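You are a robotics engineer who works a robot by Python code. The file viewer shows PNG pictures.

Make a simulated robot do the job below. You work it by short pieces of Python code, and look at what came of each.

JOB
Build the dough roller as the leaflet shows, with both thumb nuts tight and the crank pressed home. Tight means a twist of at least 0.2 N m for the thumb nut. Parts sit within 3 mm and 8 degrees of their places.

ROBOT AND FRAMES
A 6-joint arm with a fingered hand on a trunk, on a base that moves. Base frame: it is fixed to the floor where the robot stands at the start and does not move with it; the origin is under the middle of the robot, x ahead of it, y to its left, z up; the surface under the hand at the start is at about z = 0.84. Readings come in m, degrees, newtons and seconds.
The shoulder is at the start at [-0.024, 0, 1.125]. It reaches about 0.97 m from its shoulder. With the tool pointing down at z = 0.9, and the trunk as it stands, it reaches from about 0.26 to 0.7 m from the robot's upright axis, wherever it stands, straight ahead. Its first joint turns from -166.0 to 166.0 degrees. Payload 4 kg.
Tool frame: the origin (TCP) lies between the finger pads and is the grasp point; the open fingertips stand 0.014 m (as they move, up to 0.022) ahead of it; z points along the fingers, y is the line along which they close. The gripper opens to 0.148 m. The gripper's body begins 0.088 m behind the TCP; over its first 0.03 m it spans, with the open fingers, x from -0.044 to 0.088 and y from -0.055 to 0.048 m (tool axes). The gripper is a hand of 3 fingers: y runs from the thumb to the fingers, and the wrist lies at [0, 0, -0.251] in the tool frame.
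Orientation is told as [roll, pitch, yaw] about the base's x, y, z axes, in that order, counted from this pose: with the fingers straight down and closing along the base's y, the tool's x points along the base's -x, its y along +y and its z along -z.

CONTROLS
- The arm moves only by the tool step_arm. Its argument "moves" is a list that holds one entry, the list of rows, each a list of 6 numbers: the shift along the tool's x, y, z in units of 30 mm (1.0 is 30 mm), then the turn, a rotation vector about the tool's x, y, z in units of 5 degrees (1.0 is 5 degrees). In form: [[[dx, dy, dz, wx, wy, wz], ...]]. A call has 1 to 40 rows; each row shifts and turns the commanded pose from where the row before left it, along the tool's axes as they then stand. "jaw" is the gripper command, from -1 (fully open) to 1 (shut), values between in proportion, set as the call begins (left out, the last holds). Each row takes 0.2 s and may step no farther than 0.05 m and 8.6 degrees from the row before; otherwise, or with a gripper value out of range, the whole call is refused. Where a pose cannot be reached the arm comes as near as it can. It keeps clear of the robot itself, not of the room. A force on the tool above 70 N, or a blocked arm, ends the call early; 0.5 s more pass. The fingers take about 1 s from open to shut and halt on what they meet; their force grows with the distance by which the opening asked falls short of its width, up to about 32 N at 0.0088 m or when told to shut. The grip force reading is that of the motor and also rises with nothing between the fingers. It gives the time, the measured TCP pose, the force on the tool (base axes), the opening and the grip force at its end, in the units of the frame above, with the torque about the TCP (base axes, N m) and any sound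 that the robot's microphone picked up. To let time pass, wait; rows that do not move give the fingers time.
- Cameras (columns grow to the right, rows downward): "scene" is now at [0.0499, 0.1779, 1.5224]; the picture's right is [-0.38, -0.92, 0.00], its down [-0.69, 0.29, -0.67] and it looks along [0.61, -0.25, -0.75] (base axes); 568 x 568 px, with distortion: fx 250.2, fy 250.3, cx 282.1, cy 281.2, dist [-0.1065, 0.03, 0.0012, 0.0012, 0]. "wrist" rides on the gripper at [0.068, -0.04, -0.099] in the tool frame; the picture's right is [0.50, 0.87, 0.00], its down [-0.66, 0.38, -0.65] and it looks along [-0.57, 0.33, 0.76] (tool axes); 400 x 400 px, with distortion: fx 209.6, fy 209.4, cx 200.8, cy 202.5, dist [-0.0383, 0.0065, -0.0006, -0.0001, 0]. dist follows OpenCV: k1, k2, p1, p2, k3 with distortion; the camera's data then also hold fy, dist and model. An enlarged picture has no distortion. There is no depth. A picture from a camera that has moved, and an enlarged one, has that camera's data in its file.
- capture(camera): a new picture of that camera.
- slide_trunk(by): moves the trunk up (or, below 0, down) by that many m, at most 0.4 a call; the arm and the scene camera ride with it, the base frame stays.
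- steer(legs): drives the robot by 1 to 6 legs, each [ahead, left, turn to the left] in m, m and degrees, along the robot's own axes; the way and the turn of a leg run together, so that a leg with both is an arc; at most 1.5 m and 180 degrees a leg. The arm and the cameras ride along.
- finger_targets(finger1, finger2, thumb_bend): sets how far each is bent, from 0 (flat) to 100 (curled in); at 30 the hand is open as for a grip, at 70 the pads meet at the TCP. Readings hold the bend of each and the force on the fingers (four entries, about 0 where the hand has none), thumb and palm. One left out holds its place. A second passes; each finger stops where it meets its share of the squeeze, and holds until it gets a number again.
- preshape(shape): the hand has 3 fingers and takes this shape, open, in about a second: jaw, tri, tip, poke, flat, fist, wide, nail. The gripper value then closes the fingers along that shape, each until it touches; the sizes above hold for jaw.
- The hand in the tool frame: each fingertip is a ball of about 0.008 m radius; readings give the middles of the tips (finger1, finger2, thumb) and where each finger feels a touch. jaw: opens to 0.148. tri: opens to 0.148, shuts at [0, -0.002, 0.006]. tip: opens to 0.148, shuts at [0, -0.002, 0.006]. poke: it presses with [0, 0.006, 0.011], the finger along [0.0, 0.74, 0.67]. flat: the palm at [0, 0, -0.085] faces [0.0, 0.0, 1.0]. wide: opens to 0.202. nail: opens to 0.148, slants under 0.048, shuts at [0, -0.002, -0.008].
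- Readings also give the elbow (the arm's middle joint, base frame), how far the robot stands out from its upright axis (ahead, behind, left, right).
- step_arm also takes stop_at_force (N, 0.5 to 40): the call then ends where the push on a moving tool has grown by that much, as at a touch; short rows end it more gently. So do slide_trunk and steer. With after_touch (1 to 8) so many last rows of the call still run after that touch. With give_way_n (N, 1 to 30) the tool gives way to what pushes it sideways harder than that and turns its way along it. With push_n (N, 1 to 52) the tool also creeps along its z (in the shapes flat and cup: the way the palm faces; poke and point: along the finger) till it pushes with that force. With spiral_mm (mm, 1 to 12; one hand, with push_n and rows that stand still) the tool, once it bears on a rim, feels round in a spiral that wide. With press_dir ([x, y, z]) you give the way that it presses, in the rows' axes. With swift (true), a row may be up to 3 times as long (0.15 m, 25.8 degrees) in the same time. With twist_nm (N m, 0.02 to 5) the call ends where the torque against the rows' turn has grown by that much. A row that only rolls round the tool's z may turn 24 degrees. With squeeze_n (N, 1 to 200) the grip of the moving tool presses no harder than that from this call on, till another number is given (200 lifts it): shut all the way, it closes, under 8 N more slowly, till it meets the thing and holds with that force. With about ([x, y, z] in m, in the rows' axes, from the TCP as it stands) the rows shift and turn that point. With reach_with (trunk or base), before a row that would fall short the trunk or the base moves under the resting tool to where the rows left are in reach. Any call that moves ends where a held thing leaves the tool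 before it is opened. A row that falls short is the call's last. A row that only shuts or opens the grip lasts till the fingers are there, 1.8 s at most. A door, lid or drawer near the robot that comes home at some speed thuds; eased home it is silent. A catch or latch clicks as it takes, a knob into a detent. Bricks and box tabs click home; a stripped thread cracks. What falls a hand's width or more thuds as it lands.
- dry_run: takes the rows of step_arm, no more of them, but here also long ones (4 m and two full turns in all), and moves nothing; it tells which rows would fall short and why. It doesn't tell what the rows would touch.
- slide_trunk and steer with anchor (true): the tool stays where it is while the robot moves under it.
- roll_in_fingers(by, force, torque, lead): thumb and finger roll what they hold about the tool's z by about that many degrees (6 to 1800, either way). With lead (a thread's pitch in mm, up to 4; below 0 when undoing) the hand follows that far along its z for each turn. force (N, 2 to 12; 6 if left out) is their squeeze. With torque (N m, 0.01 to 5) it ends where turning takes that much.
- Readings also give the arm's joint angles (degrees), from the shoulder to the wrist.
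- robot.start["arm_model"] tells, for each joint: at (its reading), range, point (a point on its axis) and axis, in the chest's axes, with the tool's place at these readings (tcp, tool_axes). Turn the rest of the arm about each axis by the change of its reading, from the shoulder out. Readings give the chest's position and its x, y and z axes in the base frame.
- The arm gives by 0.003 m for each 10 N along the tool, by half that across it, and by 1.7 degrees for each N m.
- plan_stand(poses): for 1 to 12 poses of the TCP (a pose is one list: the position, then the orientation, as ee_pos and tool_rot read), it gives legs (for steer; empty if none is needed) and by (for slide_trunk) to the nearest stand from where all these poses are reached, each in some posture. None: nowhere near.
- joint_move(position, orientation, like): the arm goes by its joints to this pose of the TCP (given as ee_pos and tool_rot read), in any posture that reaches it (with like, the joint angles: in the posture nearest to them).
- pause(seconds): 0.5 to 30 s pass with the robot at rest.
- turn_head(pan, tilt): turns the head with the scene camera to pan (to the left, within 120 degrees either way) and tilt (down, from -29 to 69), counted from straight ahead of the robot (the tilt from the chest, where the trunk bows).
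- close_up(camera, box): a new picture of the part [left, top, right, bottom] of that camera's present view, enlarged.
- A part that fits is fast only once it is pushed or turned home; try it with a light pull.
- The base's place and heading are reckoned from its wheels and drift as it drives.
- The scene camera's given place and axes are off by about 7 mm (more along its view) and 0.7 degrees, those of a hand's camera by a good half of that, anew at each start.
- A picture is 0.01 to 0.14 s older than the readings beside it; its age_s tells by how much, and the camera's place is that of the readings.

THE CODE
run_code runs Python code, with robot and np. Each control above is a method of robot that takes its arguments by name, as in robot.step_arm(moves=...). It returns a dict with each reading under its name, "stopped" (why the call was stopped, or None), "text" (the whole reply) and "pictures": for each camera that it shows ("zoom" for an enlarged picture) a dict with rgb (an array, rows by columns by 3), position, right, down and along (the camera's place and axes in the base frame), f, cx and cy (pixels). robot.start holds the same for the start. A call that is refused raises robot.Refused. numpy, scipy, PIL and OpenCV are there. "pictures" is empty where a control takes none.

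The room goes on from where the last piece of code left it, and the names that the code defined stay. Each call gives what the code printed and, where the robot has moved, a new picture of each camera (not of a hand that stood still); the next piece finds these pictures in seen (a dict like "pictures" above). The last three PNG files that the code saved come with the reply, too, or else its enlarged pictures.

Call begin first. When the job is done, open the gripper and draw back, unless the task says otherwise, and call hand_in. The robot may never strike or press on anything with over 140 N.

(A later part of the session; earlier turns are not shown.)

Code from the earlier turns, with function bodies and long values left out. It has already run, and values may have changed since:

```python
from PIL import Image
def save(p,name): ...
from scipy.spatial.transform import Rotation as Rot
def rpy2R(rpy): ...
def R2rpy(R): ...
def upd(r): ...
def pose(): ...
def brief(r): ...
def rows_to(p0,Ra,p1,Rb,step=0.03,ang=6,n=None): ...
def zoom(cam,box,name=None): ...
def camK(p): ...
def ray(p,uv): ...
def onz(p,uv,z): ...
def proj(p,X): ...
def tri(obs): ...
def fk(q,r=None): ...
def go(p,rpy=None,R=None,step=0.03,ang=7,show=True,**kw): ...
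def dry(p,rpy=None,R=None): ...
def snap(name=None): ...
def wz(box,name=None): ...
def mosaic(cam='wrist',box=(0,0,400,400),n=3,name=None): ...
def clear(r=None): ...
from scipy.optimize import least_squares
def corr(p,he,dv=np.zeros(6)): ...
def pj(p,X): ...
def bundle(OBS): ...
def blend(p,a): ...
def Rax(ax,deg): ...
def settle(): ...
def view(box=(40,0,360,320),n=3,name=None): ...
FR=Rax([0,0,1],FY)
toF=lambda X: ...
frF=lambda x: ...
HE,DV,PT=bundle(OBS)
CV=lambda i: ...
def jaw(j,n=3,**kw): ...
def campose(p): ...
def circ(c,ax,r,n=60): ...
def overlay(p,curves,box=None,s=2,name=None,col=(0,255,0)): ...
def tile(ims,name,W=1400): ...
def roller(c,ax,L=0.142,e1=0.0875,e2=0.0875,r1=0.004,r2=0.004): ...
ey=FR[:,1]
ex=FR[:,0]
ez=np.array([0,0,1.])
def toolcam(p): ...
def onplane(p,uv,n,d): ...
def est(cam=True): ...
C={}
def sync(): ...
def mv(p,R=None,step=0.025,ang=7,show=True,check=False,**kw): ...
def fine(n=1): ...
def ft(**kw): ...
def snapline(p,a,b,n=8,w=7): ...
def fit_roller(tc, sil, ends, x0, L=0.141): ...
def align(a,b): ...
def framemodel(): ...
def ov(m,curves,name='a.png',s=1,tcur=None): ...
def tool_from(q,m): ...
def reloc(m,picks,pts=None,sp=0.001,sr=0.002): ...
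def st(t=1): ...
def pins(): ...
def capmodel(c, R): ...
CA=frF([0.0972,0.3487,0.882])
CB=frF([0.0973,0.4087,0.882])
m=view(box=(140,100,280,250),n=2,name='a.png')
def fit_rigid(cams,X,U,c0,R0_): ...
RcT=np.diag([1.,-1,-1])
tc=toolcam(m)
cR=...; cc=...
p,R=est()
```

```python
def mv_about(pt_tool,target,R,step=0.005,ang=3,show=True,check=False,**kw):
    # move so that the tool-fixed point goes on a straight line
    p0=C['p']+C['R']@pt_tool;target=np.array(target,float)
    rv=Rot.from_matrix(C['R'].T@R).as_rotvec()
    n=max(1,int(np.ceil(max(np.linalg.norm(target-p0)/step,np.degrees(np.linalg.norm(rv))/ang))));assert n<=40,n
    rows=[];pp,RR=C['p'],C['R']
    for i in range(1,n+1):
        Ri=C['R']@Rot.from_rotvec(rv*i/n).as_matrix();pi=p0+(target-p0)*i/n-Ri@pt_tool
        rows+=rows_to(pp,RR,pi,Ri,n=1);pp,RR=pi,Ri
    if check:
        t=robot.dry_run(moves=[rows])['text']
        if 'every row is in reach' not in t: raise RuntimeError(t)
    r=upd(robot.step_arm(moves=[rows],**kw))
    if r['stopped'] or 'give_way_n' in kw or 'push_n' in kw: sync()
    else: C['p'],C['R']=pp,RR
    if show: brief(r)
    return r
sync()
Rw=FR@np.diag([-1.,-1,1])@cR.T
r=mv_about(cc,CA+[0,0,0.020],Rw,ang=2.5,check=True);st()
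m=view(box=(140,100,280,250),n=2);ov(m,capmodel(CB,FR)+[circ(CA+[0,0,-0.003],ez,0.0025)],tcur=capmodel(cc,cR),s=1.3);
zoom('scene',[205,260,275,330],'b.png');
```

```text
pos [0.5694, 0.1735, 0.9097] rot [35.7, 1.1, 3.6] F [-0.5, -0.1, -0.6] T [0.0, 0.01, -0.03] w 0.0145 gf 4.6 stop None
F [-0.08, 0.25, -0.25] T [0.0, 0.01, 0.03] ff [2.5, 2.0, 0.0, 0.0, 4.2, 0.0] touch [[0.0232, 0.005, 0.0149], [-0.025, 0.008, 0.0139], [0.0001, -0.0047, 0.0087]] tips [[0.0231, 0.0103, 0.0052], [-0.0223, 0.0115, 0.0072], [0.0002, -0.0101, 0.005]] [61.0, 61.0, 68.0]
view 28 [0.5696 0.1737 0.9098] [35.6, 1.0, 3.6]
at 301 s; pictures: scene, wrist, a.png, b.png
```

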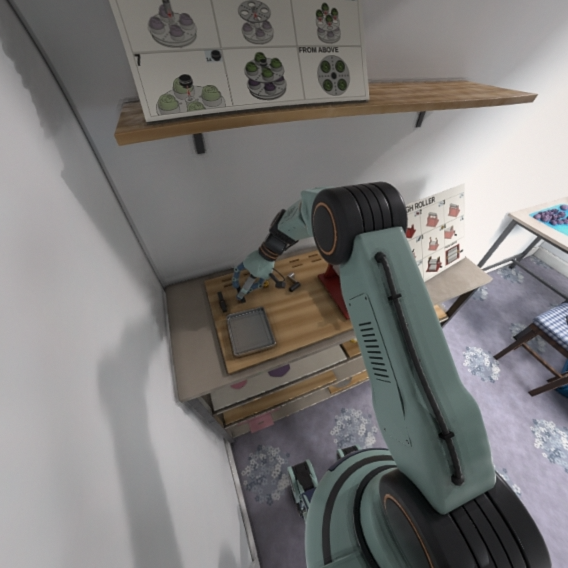

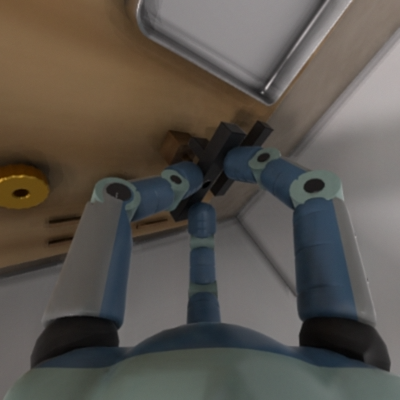

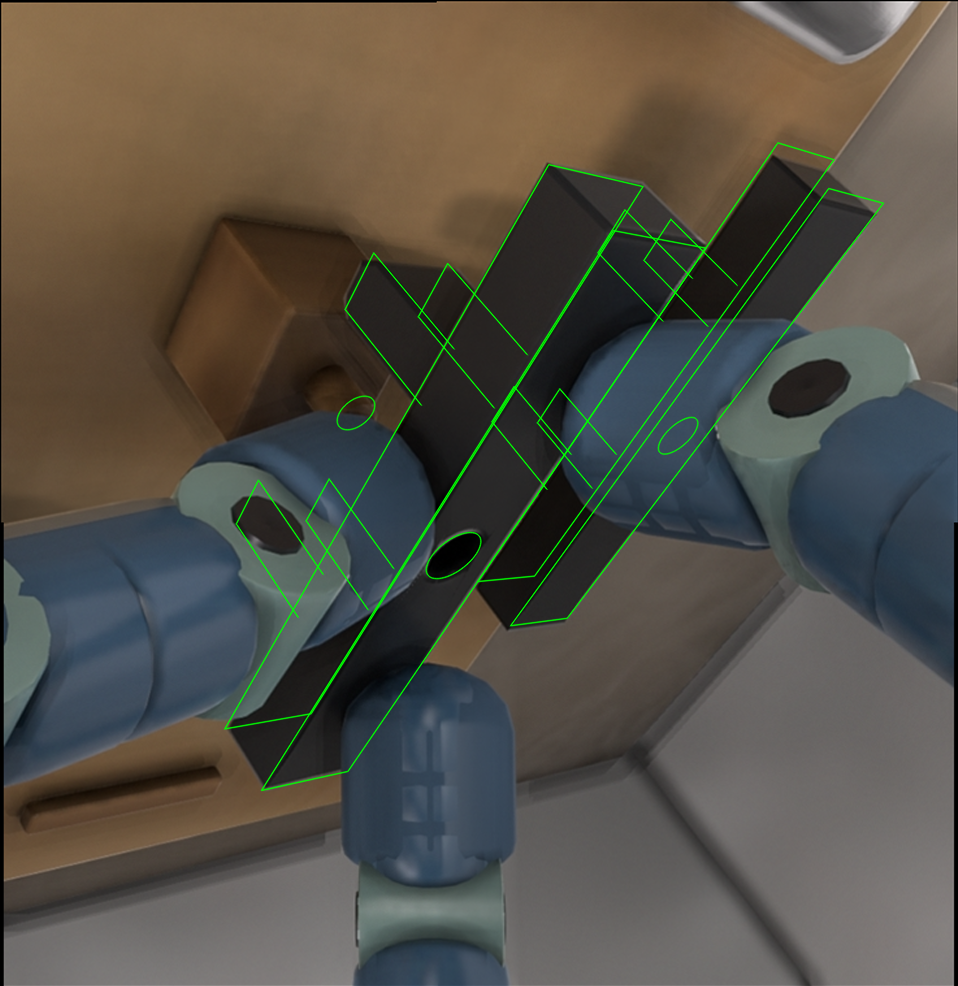

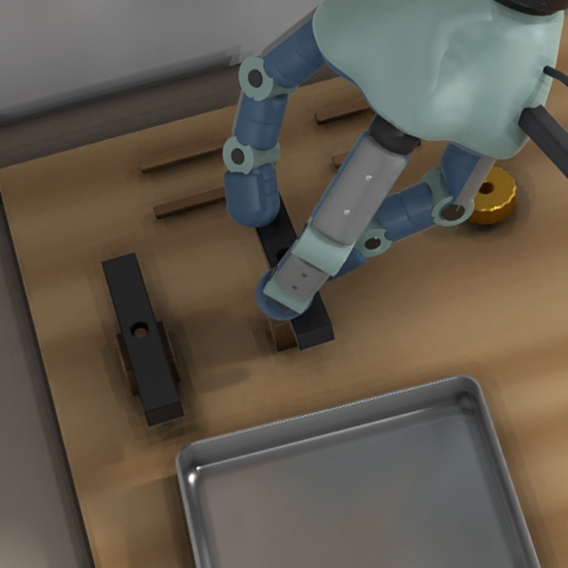

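```python
pts=dict(a=CB+FR@[-.04,-.007,0],b=CB+FR@[-.04,.007,0],c=CB+FR@[.04,-.007,0],d=CB+FR@[.04,.007,0],e=CB+FR@[-.04,-.007,-.01],f=CA+FR@[-.01,-.01,-.01])
pk={k:np.array(v)/1.3 for k,v in dict(a=(823,199),b=(877,212),c=(508,630),d=(566,620),e=(772,157),f=(291,311)).items()}
tp,tR,q=reloc(m,pk,pts)
print(toF(tp+tR@cc)*1000,toF(CA)*1000,'peg base',toF(onz(q,np.array((326,385))/1.3,0.872))*1000)
C['p'],C['R']=tp,tR
r=mv_about(cc,CA+[0,0,0.010],Rw,step=0.002,stop_at_force=2);st();p,R=est();print(toF(p+R@cc)*1000)
zoom('wrist',[140,100,280,250],'a.png');
```

```text
dv [-1.54 -0.92  0.07] [ 0.03 -0.   -0.07] res [[-0.4, 0.2], [0.1, 0.9], [0.2, 0.7], [-1.1, 2.4], [0.2, -2.5], [0.5, -1.5]]
[ 96.4104 347.7668 901.7317] [ 97.2 348.7 882. ] peg base [ 97.2815 348.8312 872.    ]
pos [0.571, 0.1762, 0.8999] rot [36.0, 1.3, 4.0] F [0.0, -0.7, -0.6] T [-0.01, -0.03, -0.01] w 0.0145 gf 3.8 stop None
F [-0.16, -0.13, -0.15] T [0.04, -0.04, -0.03] ff [2.5, 2.1, 0.1, 0.0, 4.1, 0.0] touch [[0.0233, 0.0046, 0.015], [-0.025, 0.0082, 0.0145], [0.0003, -0.005, 0.0091]] tips [[0.0231, 0.0103, 0.0052], [-0.0223, 0.0115, 0.0072], [0.0002, -0.0101, 0.005]] [61.0, 61.0, 68.0]
[ 98.5224 350.5038 893.2385]
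at 304 s; pictures: scene, wrist, a.png
```

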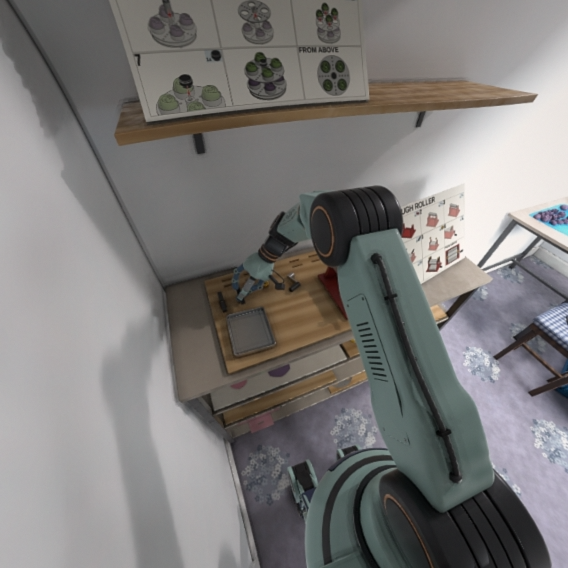

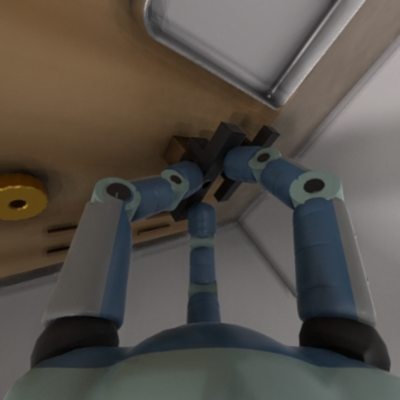

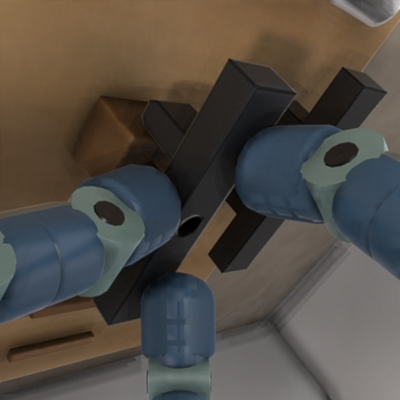

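```python
m=view(box=(140,100,290,250),n=2)
blk=[np.array([CA+FR@[x,y,z] for x,y in[(-.01,-.01),(.01,-.01),(.01,.01),(-.01,.01),(-.01,-.01)]]) for z in(-0.01,-0.028)]
ov(m,capmodel(CB,FR)[:2]+blk,s=1.5);
```

```text
view 29 [0.571  0.1762 0.9   ] [36.0, 1.2, 4.0]
at 304 s; pictures: scene, wrist, a.png
```

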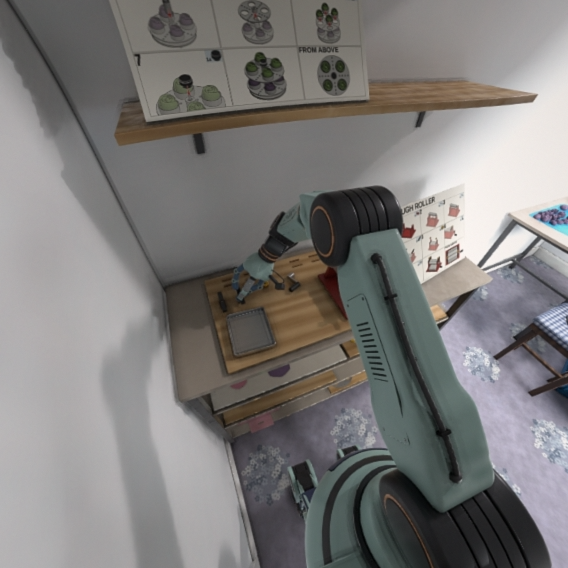

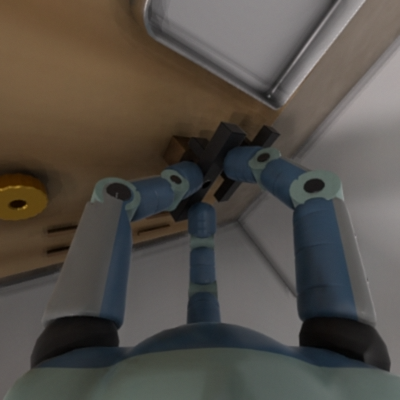

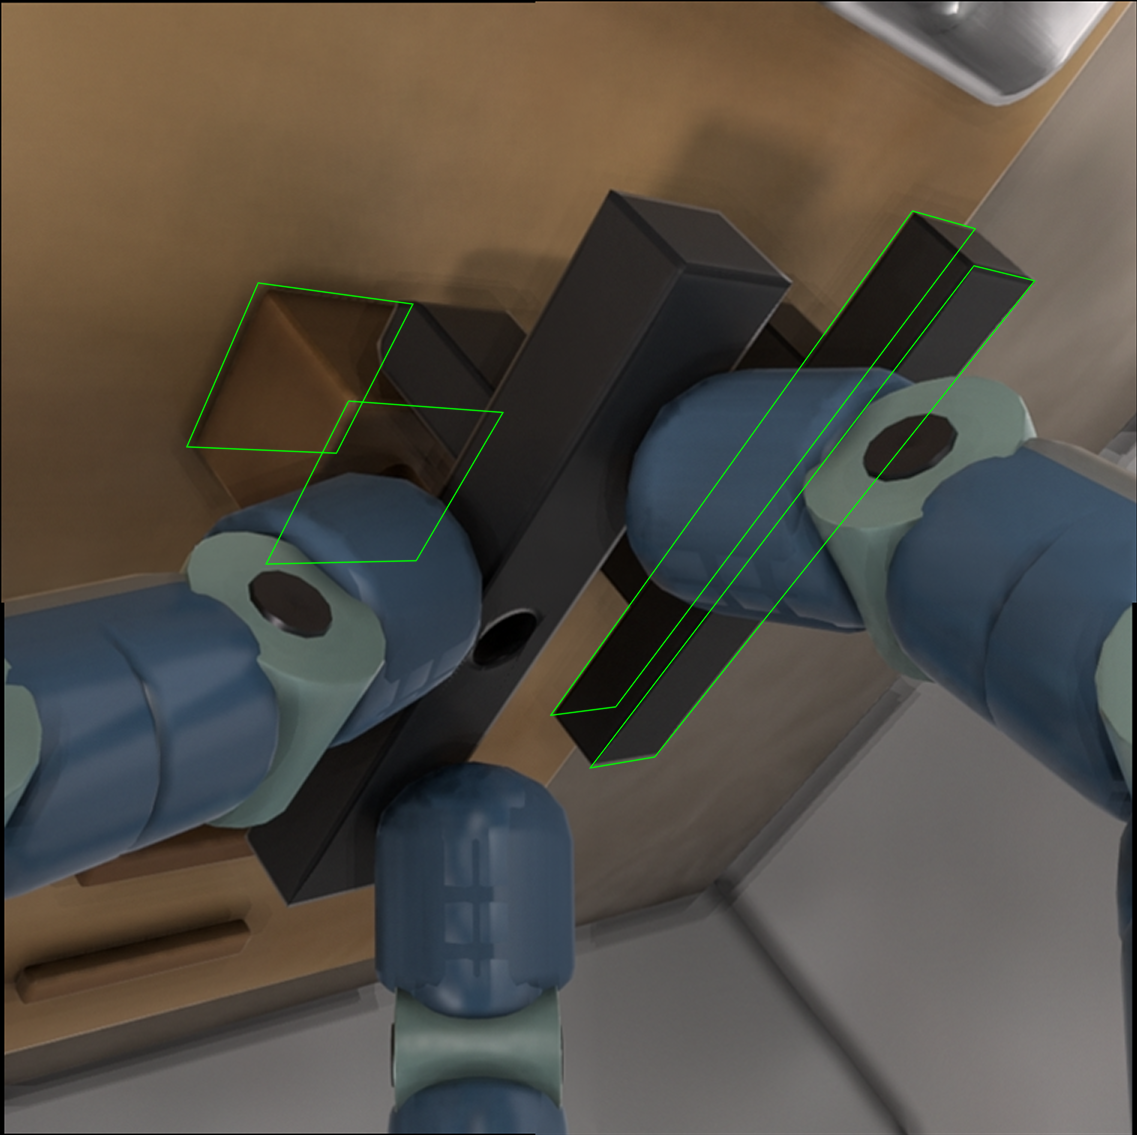

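```python
tp,tR=tool_from(corr(m,HE),m);print(toF(tp+tR@cc)*1000)
sync();r=mv_about(cc,CA+[0,0,0.009],Rw,step=0.001);settle();p,R=est();print(toF(p+R@cc)*1000)
r=mv_about(cc,CA+[0,0,-0.001],Rw,step=0.0015,stop_at_force=2);st();p,R=est();print(toF(p+R@cc)*1000)
zoom('wrist',[140,100,280,250],'a.png');zoom('scene',[205,260,275,330],'b.png');
```

```text
[ 98.0577 350.4026 892.7919]
pos [0.5689, 0.1741, 0.8975] rot [35.9, 1.2, 4.0] F [0.9, 0.2, -0.7] T [-0.01, 0.0, 0.02] w 0.0145 gf 4.1 stop None
[ 97.1301 348.7433 890.4779]
pos [0.5695, 0.1744, 0.8966] rot [36.0, 1.2, 4.1] F [-0.9, -0.1, 0.7] T [0.0, -0.01, -0.02] w 0.0144 gf 5.3 stop stopped in row 3: the force on the tool changed by as much as was asked; the commanded pose now lies on the row's line, as far along as the tool got
F [0.02, -0.07, 0.1] T [-0.03, -0.03, -0.01] ff [3.5, 2.8, 0.1, 0.1, 4.2, 0.1] touch [[0.0226, 0.0063, 0.015], [-0.0251, 0.009, 0.0147], [0.0004, -0.005, 0.0075]] tips [[0.0231, 0.0103, 0.0052], [-0.0223, 0.0124, 0.0073], [0.0002, -0.0101, 0.005]] [61.0, 61.0, 68.0]
[ 97.6629 348.8948 889.098 ]
at 308 s; pictures: scene, wrist, a.png, b.png
```

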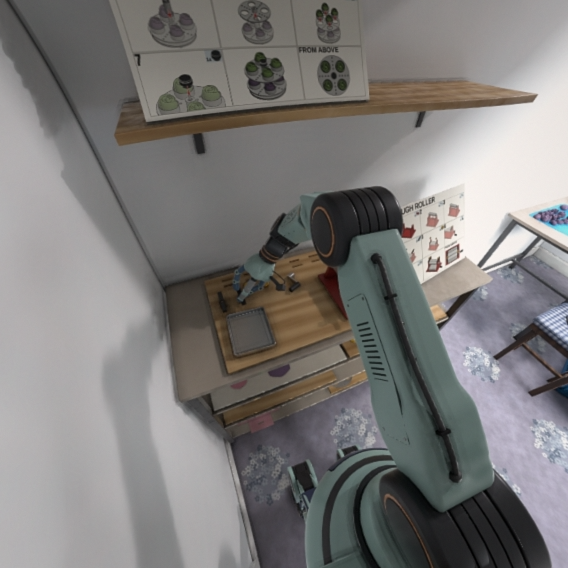

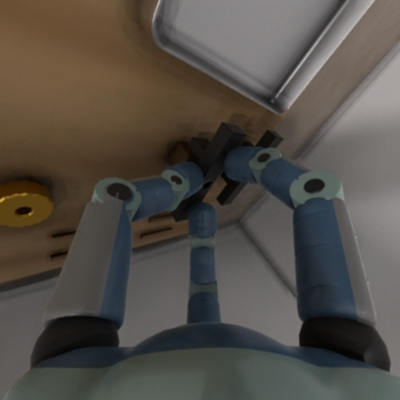

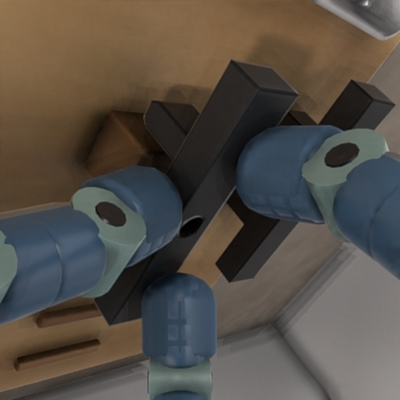

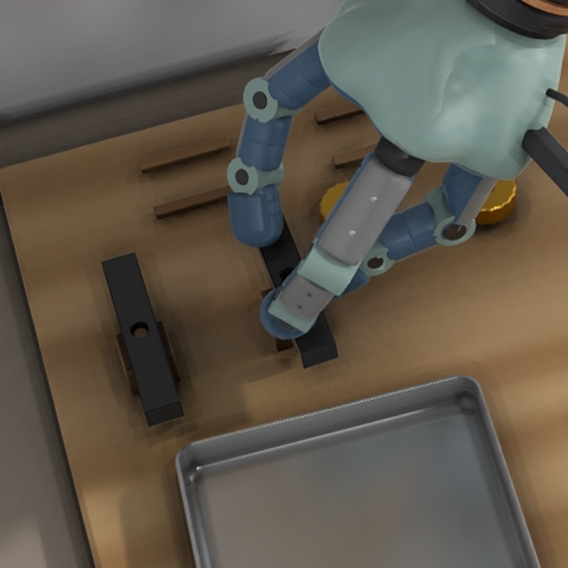

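```python
zs=zoom('scene',[212,282,258,328]);
pB=[CB+FR@[x,y,0] for x,y in[(-.04,-.007),(-.04,.007),(.04,.007),(.04,-.007)]]+[CB]
p,R=est()
cur=[c@R.T+p for c in capmodel(cc,cR)[:3]]
overlay(zs,capmodel(CB,FR)[:3]+cur+blk[:1],box=[0,0,568,568],s=2,name='a.png');print(pj(zs,pB)*2)
```

```text
[[442.4431 756.3112]
 [334.2556 790.065 ]
 [199.704  332.3532]
 [301.9225 302.5616]
 [317.5494 538.177 ]]
at 308 s; pictures: a.png
```

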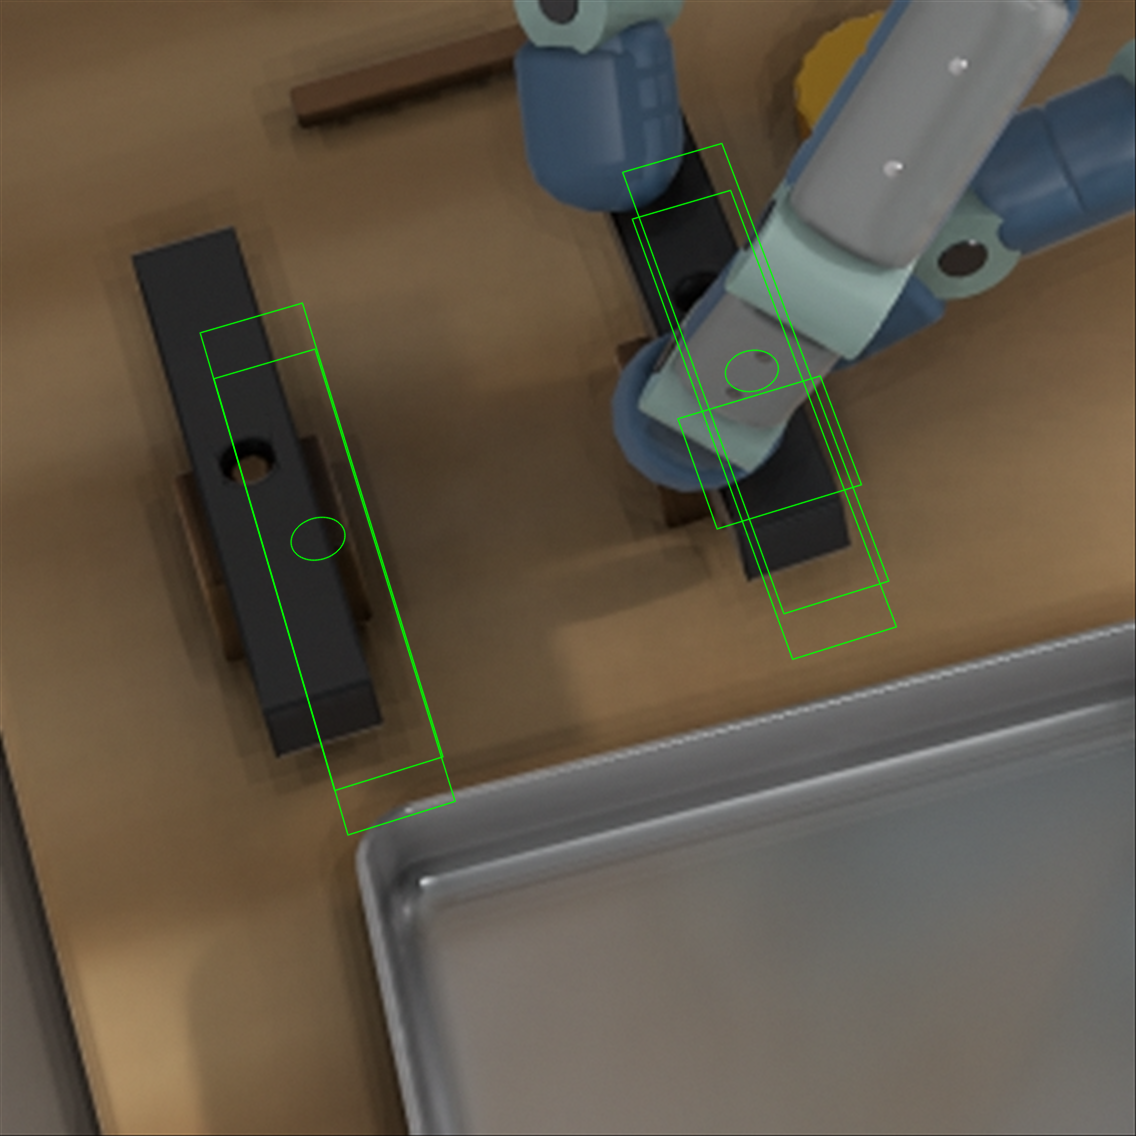

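```python
r=mv(C['p']+[0,0,0.0015],step=0.001,show=False);r=mv(C['p']+ey*0.0017,step=0.001,show=False);settle();p,R=est();print(toF(p+R@cc)*1000)
r=mv(C['p']+[0,0,-0.0095],step=0.0015,stop_at_force=2);st();p,R=est();print(toF(p+R@cc)*1000)
zs=zoom('scene',[212,282,258,328]);overlay(zs,[],box=[0,0,568,568],s=2,name='a.png');
```

```text
[ 96.4637 350.4776 890.5606]
pos [0.5686, 0.1753, 0.8974] rot [36.0, 1.2, 4.1] F [-0.3, 1.0, 1.8] T [0.09, -0.01, -0.01] w 0.0177 gf 2.2 stop stopped in row 4: the force on the tool changed by as much as was asked; the commanded pose now lies on the row's line, as far along as the tool got
F [0.08, 0.64, 2.16] T [-0.02, 0.0, 0.02] ff [3.5, 3.7, 0.0, 0.0, 5.2, 0.0] touch [[0.0233, 0.0054, 0.0118], [-0.0248, 0.0097, 0.0137], [-0.0003, -0.0052, 0.0081]] tips [[0.0215, 0.0105, 0.0062], [-0.022, 0.0122, 0.0077], [-0.0001, -0.01, 0.0041]] [62.0, 60.0, 68.0]
[ 96.3534 350.1129 888.4889]
at 312 s; pictures: scene, wrist, a.png
```

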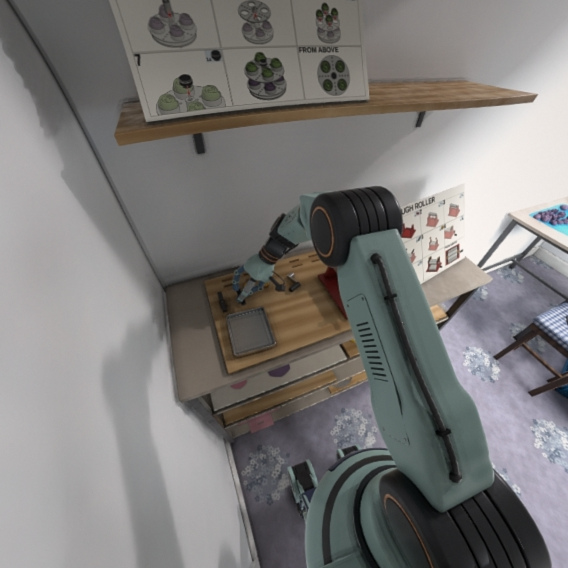

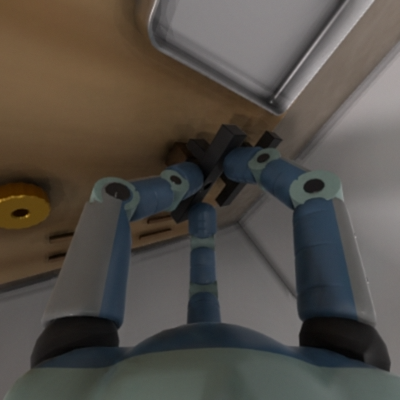

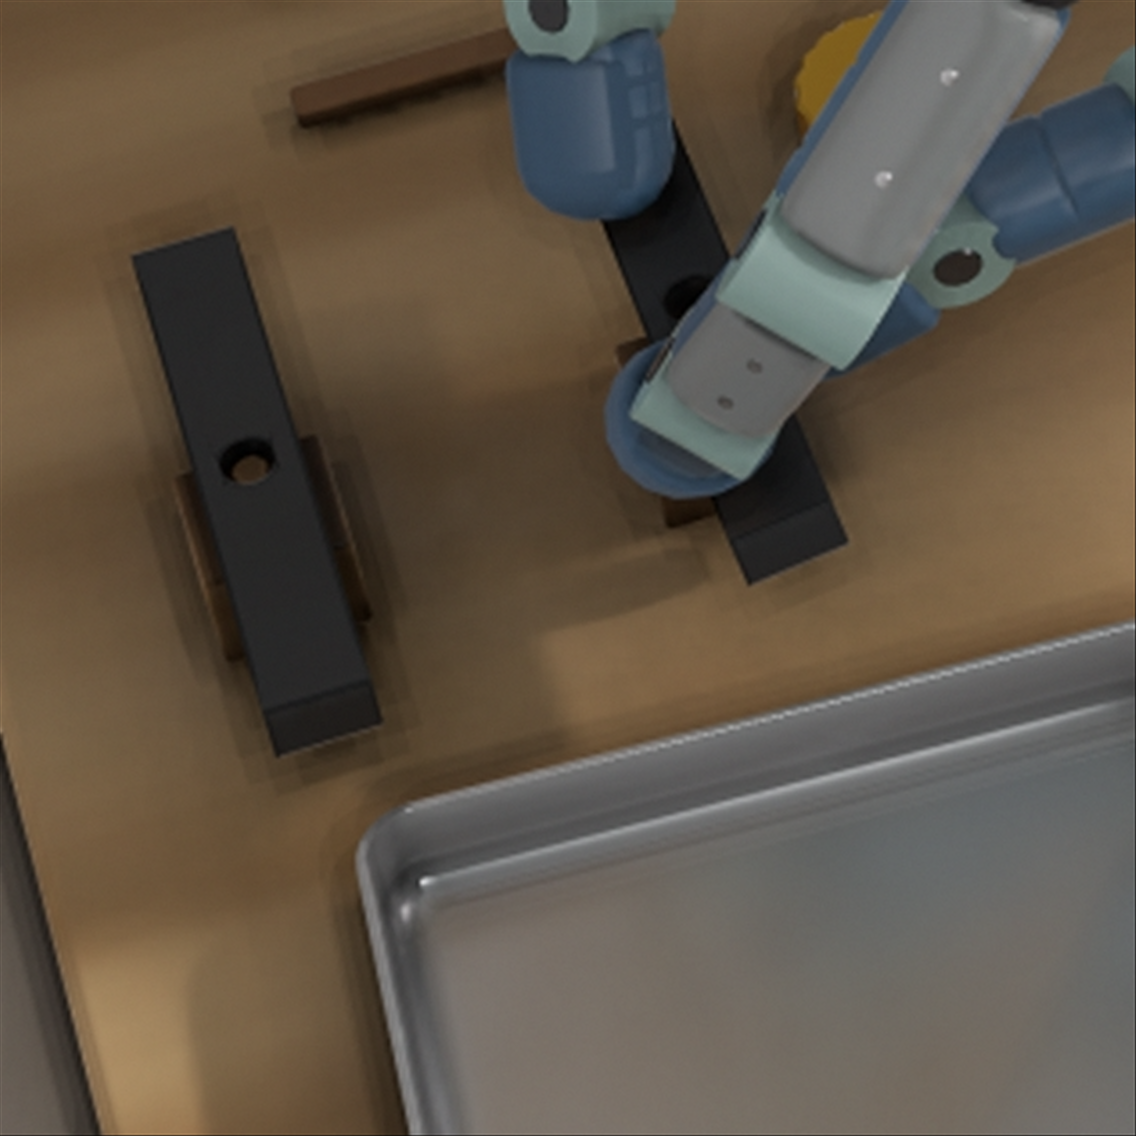

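```python
m=view(box=(155,110,275,230),n=2)
def bright(im,g=0.6): return np.clip(255*(im/255.)**g,0,255).astype(np.uint8)
Image.fromarray(bright(overlay(corr(m,HE),[],box=[0,0,m['rgb'].shape[1],m['rgb'].shape[0]],s=1.5))).save('a.png')
Image.fromarray(bright(overlay(zs,[],box=[0,0,568,568],s=2))).save('b.png')
```

```text
view 30 [0.5684 0.1751 0.896 ] [36.0, 1.2, 4.1]
at 313 s; pictures: scene, wrist, a.png, b.png
```

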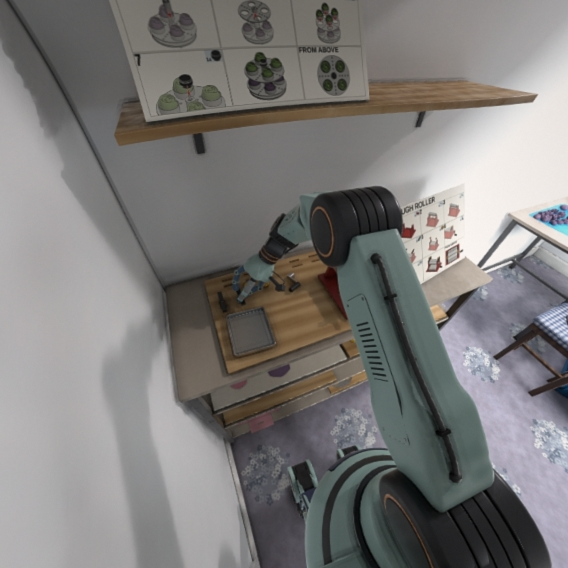

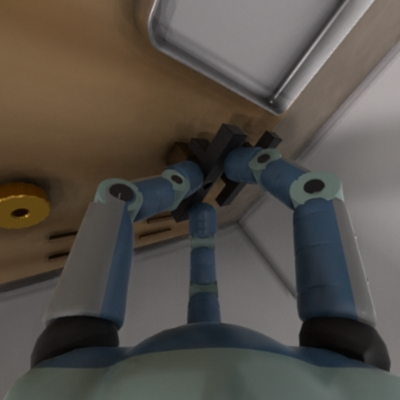

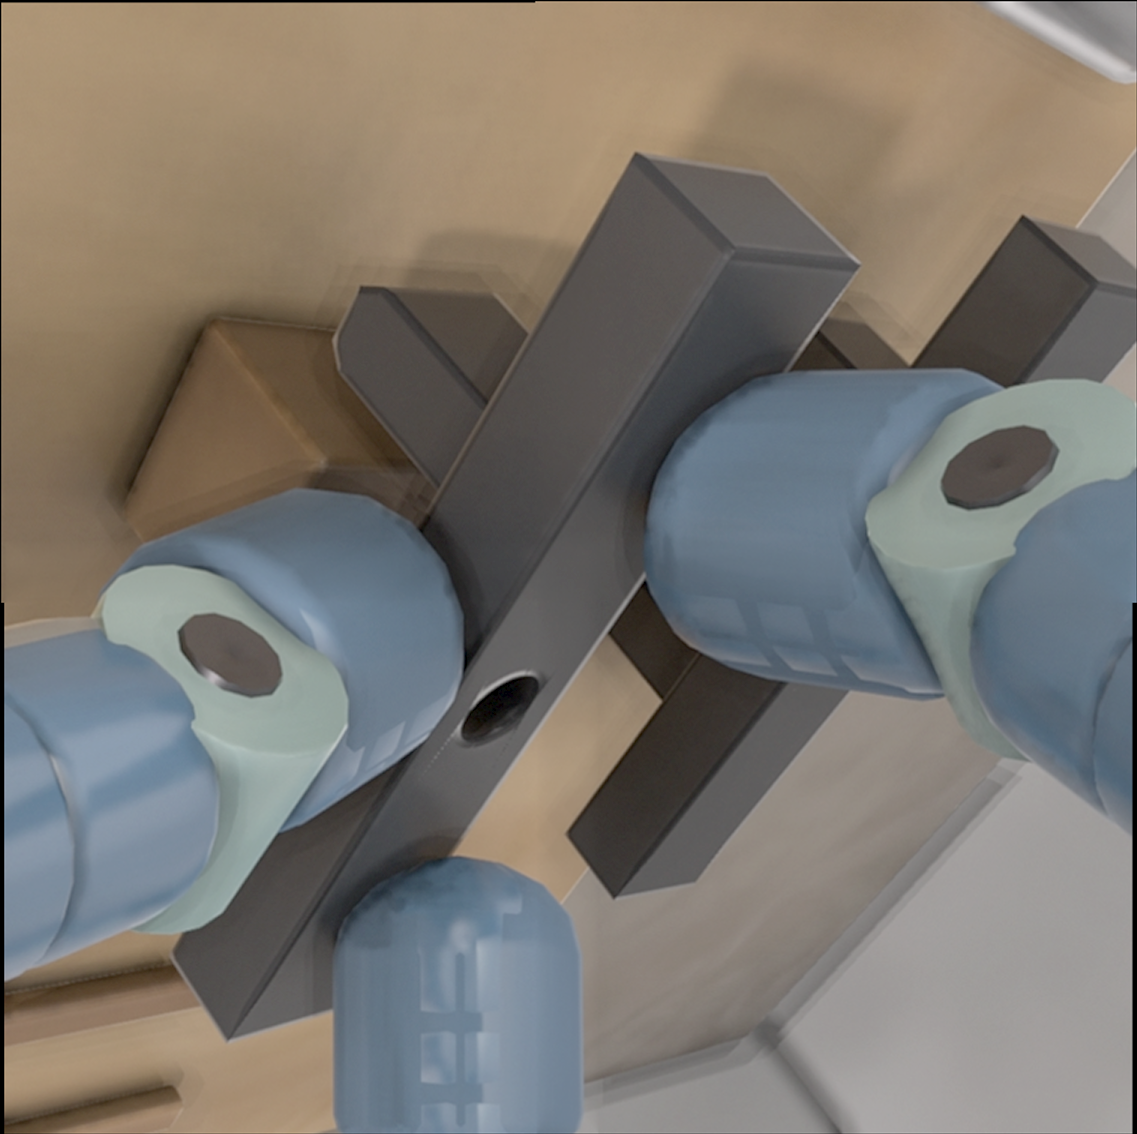

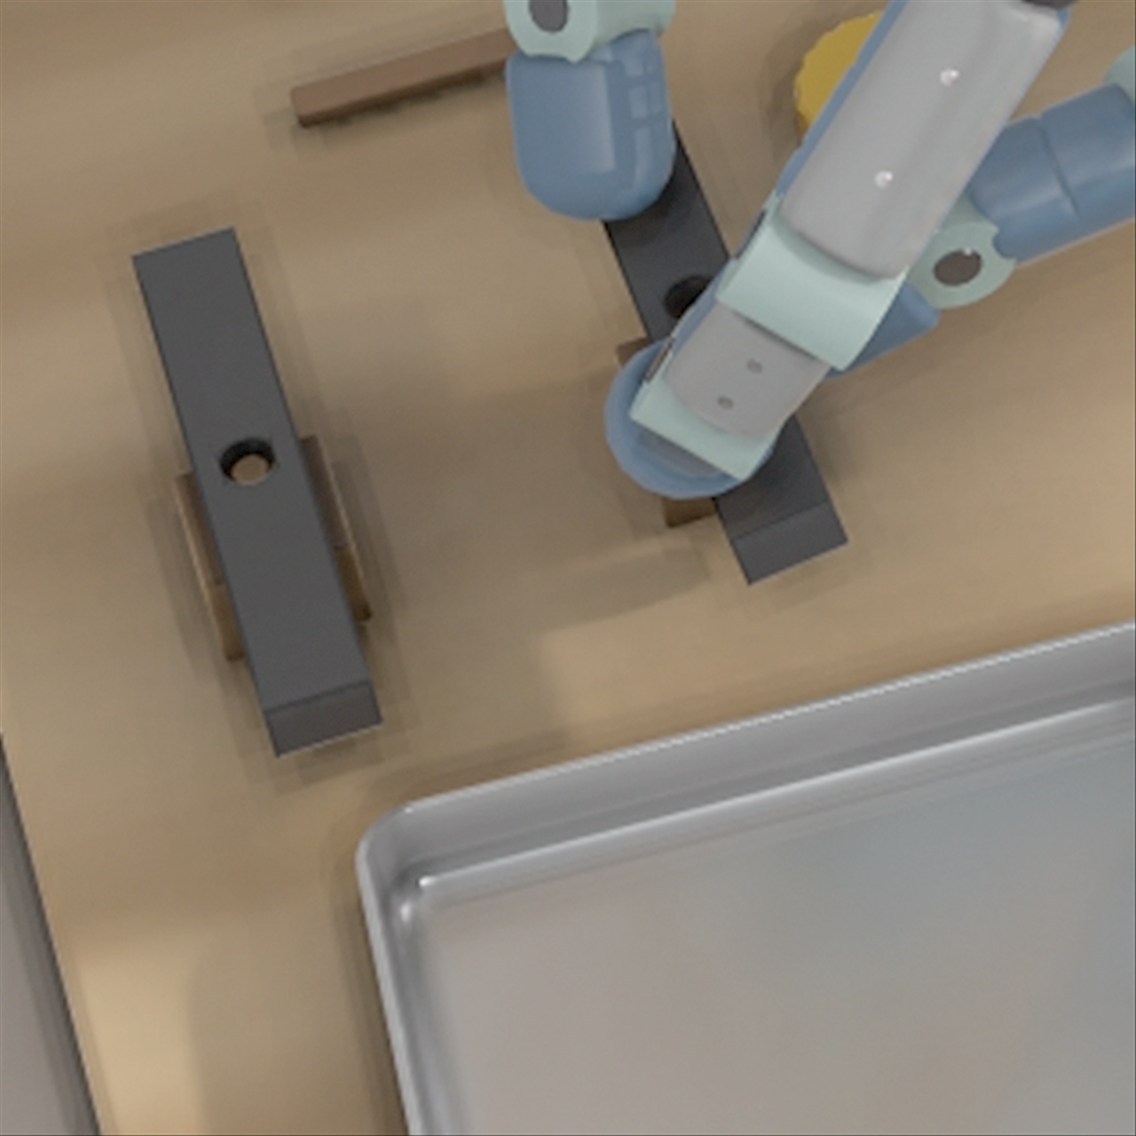

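```python
def fitcam(p,X,U,sp=0.008,sr=0.015):
    X=np.array(X);U=np.array(U,float);p=dict(p);p.pop('tcp',None)
    f=lambda h:np.concatenate([((pj(corr(p,h),X)-U)/1.0).ravel(),h[:3]/sp,h[3:]/sr])
    s=least_squares(f,np.zeros(6),x_scale=0.001,loss='soft_l1');q=corr(p,s.x);print('cam',(s.x[:3]*1000).round(1),np.degrees(s.x[3:]).round(2),(pj(q,X)-U).round(1).tolist());return q,s.x
X=[CB+FR@v for v in([.04,.007,0],[.04,-.007,0],[-.04,.007,-.01],[-.04,-.007,-.01],[0,0,0],[.01,.01,-.01],[.01,-.01,-.01],[-.01,.01,-.028],[-.01,-.01,-.028])]+[CA+FR@v for v in([.01,.01,-.01],[-.01,.01,-.028])]
U=np.array([(132,256),(234,227),(277,757),(382,722),(247,461),(175,476),(317,435),(227,662),(372,617),(615,346),(668,528)])/2
qs,hs=fitcam(zs,X,U)
pts=dict(a=CB+FR@[-.04,-.007,0],c=CB+FR@[.04,-.007,0],d=CB+FR@[.04,.007,0],e=CB+FR@[-.04,-.007,-.01],g=CB+FR@[.04,-.007,-.01],f=CA+FR@[-.01,-.01,-.01],h=CA+FR@[-.01,-.01,-.028],i=CA+FR@[.01,-.01,-.028])
pk={k:np.array(v)/1.5 for k,v in dict(a=(1097,282),c=(615,898),d=(695,882),e=(1024,215),g=(566,834),f=(322,464),h=(210,317),i=(121,510)).items()}
tp,tR,q=reloc(m,pk,pts)
Xw=[(.04,.007,0),(.04,-.007,0),(.04,.007,-.01),(.04,-.007,-.01),(-.04,.007,0),(-.04,.007,-.01),(0,0,0)]
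Uw=np.array([(731,250),(860,265),(636,152),(765,174),(229,1040),(171,956),(500,709)])/1.5
Xs=[(.04,-.007,-.01),(.04,.007,-.01),(.04,-.007,0),(.04,.007,0),(0,0,0)];Us=np.array([(750,585),(848,541),(732,543),(830,500),(692,297)])/2
Rn=FR@np.diag([-1.,-1,1])
c1,R1=fit_rigid(q,Xw,Uw,CA,Rn);print(toF(c1)*1000,toF(c1-R1[:,2]*0.01)*1000)
c1,R1=fit_rigid([q]*7+[qs]*5,Xw+Xs,np.r_[Uw,Us],CA,Rn);print(toF(c1)*1000,toF(c1-R1[:,2]*0.01)*1000)
```

```text
cam [ 7.8  1.9 -1.9] [-0.53  0.12 -0.17] [[0.0, 0.1], [0.2, -0.1], [-0.4, -0.5], [0.7, 0.5], [0.5, 0.1], [-2.1, -1.8], [0.8, -3.2], [0.4, 1.6], [1.5, 1.6], [-3.0, -1.4], [-1.9, 2.3]]
dv [-0.35 -1.27  0.56] [ 0.04  0.01 -0.11] res [[1.1, 1.8], [0.3, 0.7], [0.1, 1.0], [-1.7, 0.0], [-0.1, -0.9], [1.4, -1.2], [-0.1, -3.3], [-1.5, 1.2]]
c [568.9 182.9 889.9] rot [-2.6  0.1  1. ] res [ 0.6  0.1 -0.1  0.  -1.4  0.1  0.3  0.2 -0.4  1.8  0.3 -0.8  0.2 -0.8]
[ 95.6045 349.2043 889.9496] [ 95.5294 348.751  879.9602]
c [568.5 181.8 890.7] rot [-3.5  0.7  2. ] res [ 0.2  2.7  1.2 -0.8 -3.4  0.2  0.2 -2.9 -0.1  2.3 -0.1 -0.9 -0.4  0.8 -2.4 -0.1 -0.3  2.6 -0.4 -1.8  2.2  0.3 -0.3  1.8]
[ 95.0018 348.1016 890.7244] [ 94.815  347.5065 880.7439]
at 313 s; pictures: none, as the robot has not moved
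```

```python
r=mv(C['p']+[0,0,0.001],step=0.001,show=False);r=mv(C['p']+ex*0.002+ey*0.0004,step=0.001,show=False);settle();p,R=est();print(toF(p+R@cc)*1000)
r=mv(C['p']+[0,0,-0.0095],step=0.0015,stop_at_force=2);st();p,R=est();print(toF(p+R@cc)*1000)
zs=zoom('scene',[212,282,258,328]);overlay(zs,[],box=[0,0,568,568],s=2,name='a.png');
```

```text
[ 98.6093 349.9202 889.7057]
pos [0.5708, 0.176, 0.8915] rot [36.0, 1.2, 4.0] F [-0.2, 1.7, 4.9] T [0.03, -0.02, 0.04] w 0.0151 gf 5.1 stop stopped in row 7: the force on the tool changed by as much as was asked; the commanded pose now lies on the row's line, as far along as the tool got
F [-0.04, 1.83, 5.41] T [0.03, -0.01, 0.01] ff [1.6, 1.4, 0.1, 0.0, 7.3, 0.0] touch [[0.0224, 0.0036, 0.0134], [-0.0214, 0.0067, 0.013], [-0.0026, -0.0127, 0.0134]] tips [[0.0213, 0.0079, 0.0059], [-0.0191, 0.0117, 0.0056], [-0.0003, -0.0137, 0.0058]] [62.0, 62.0, 67.0]
[ 98.6955 350.8445 884.9053]
at 317 s; pictures: scene, wrist, a.png
```

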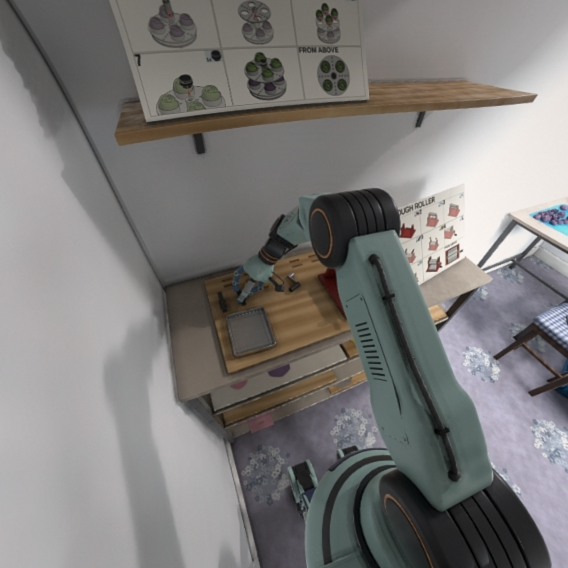

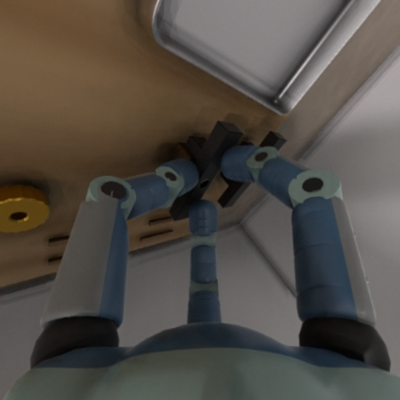

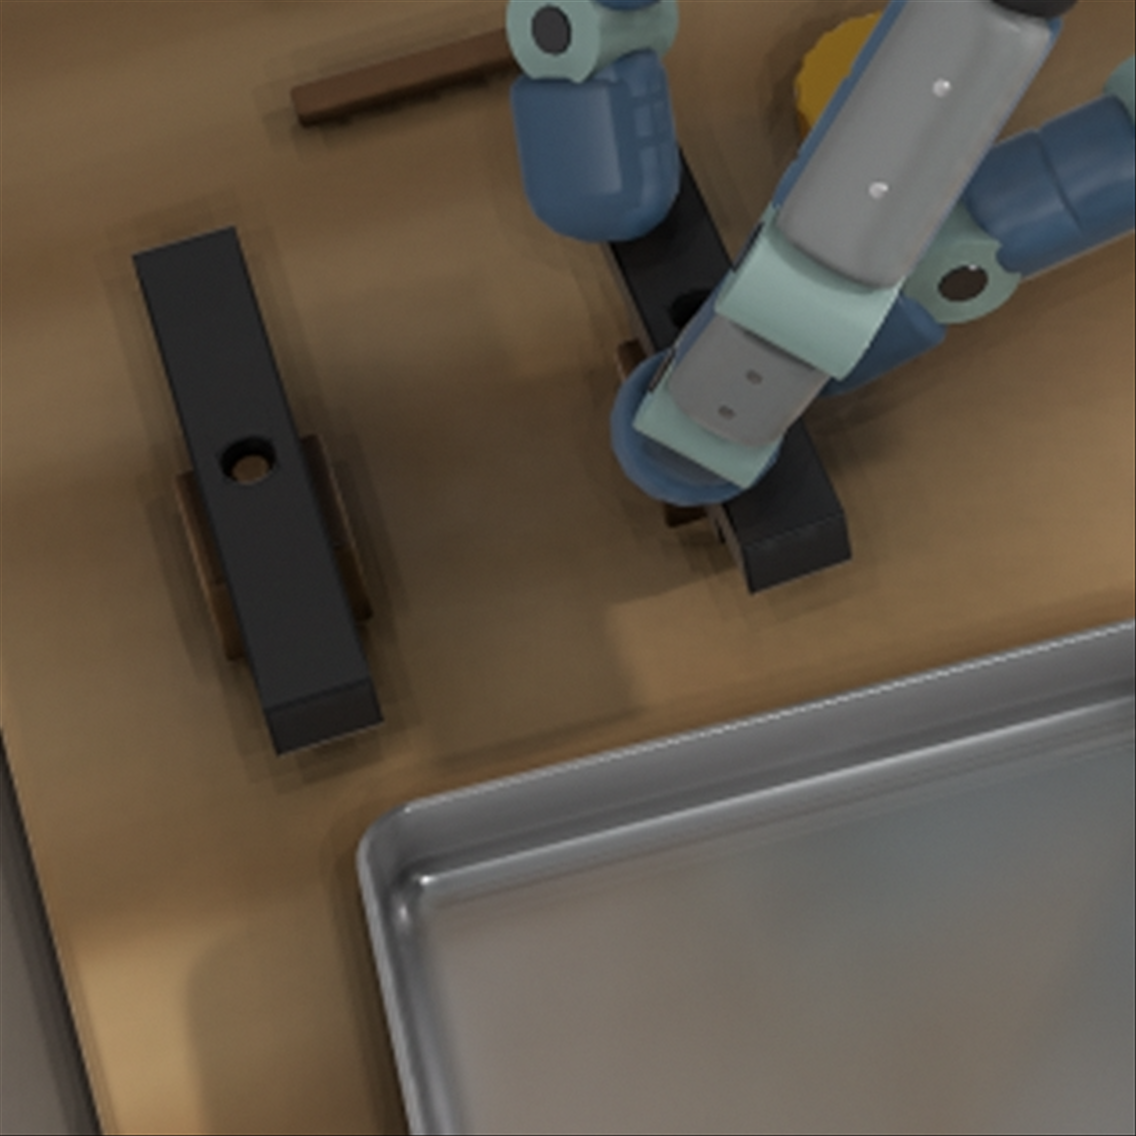

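```python
m=view(box=(155,110,275,230),n=2)
Image.fromarray(bright(overlay(corr(m,HE),[],box=[0,0,m['rgb'].shape[1],m['rgb'].shape[0]],s=1.5))).save('a.png')
```

```text
view 31 [0.5701 0.1759 0.8917] [36.0, 1.1, 4.0]
at 318 s; pictures: scene, wrist, a.png
```

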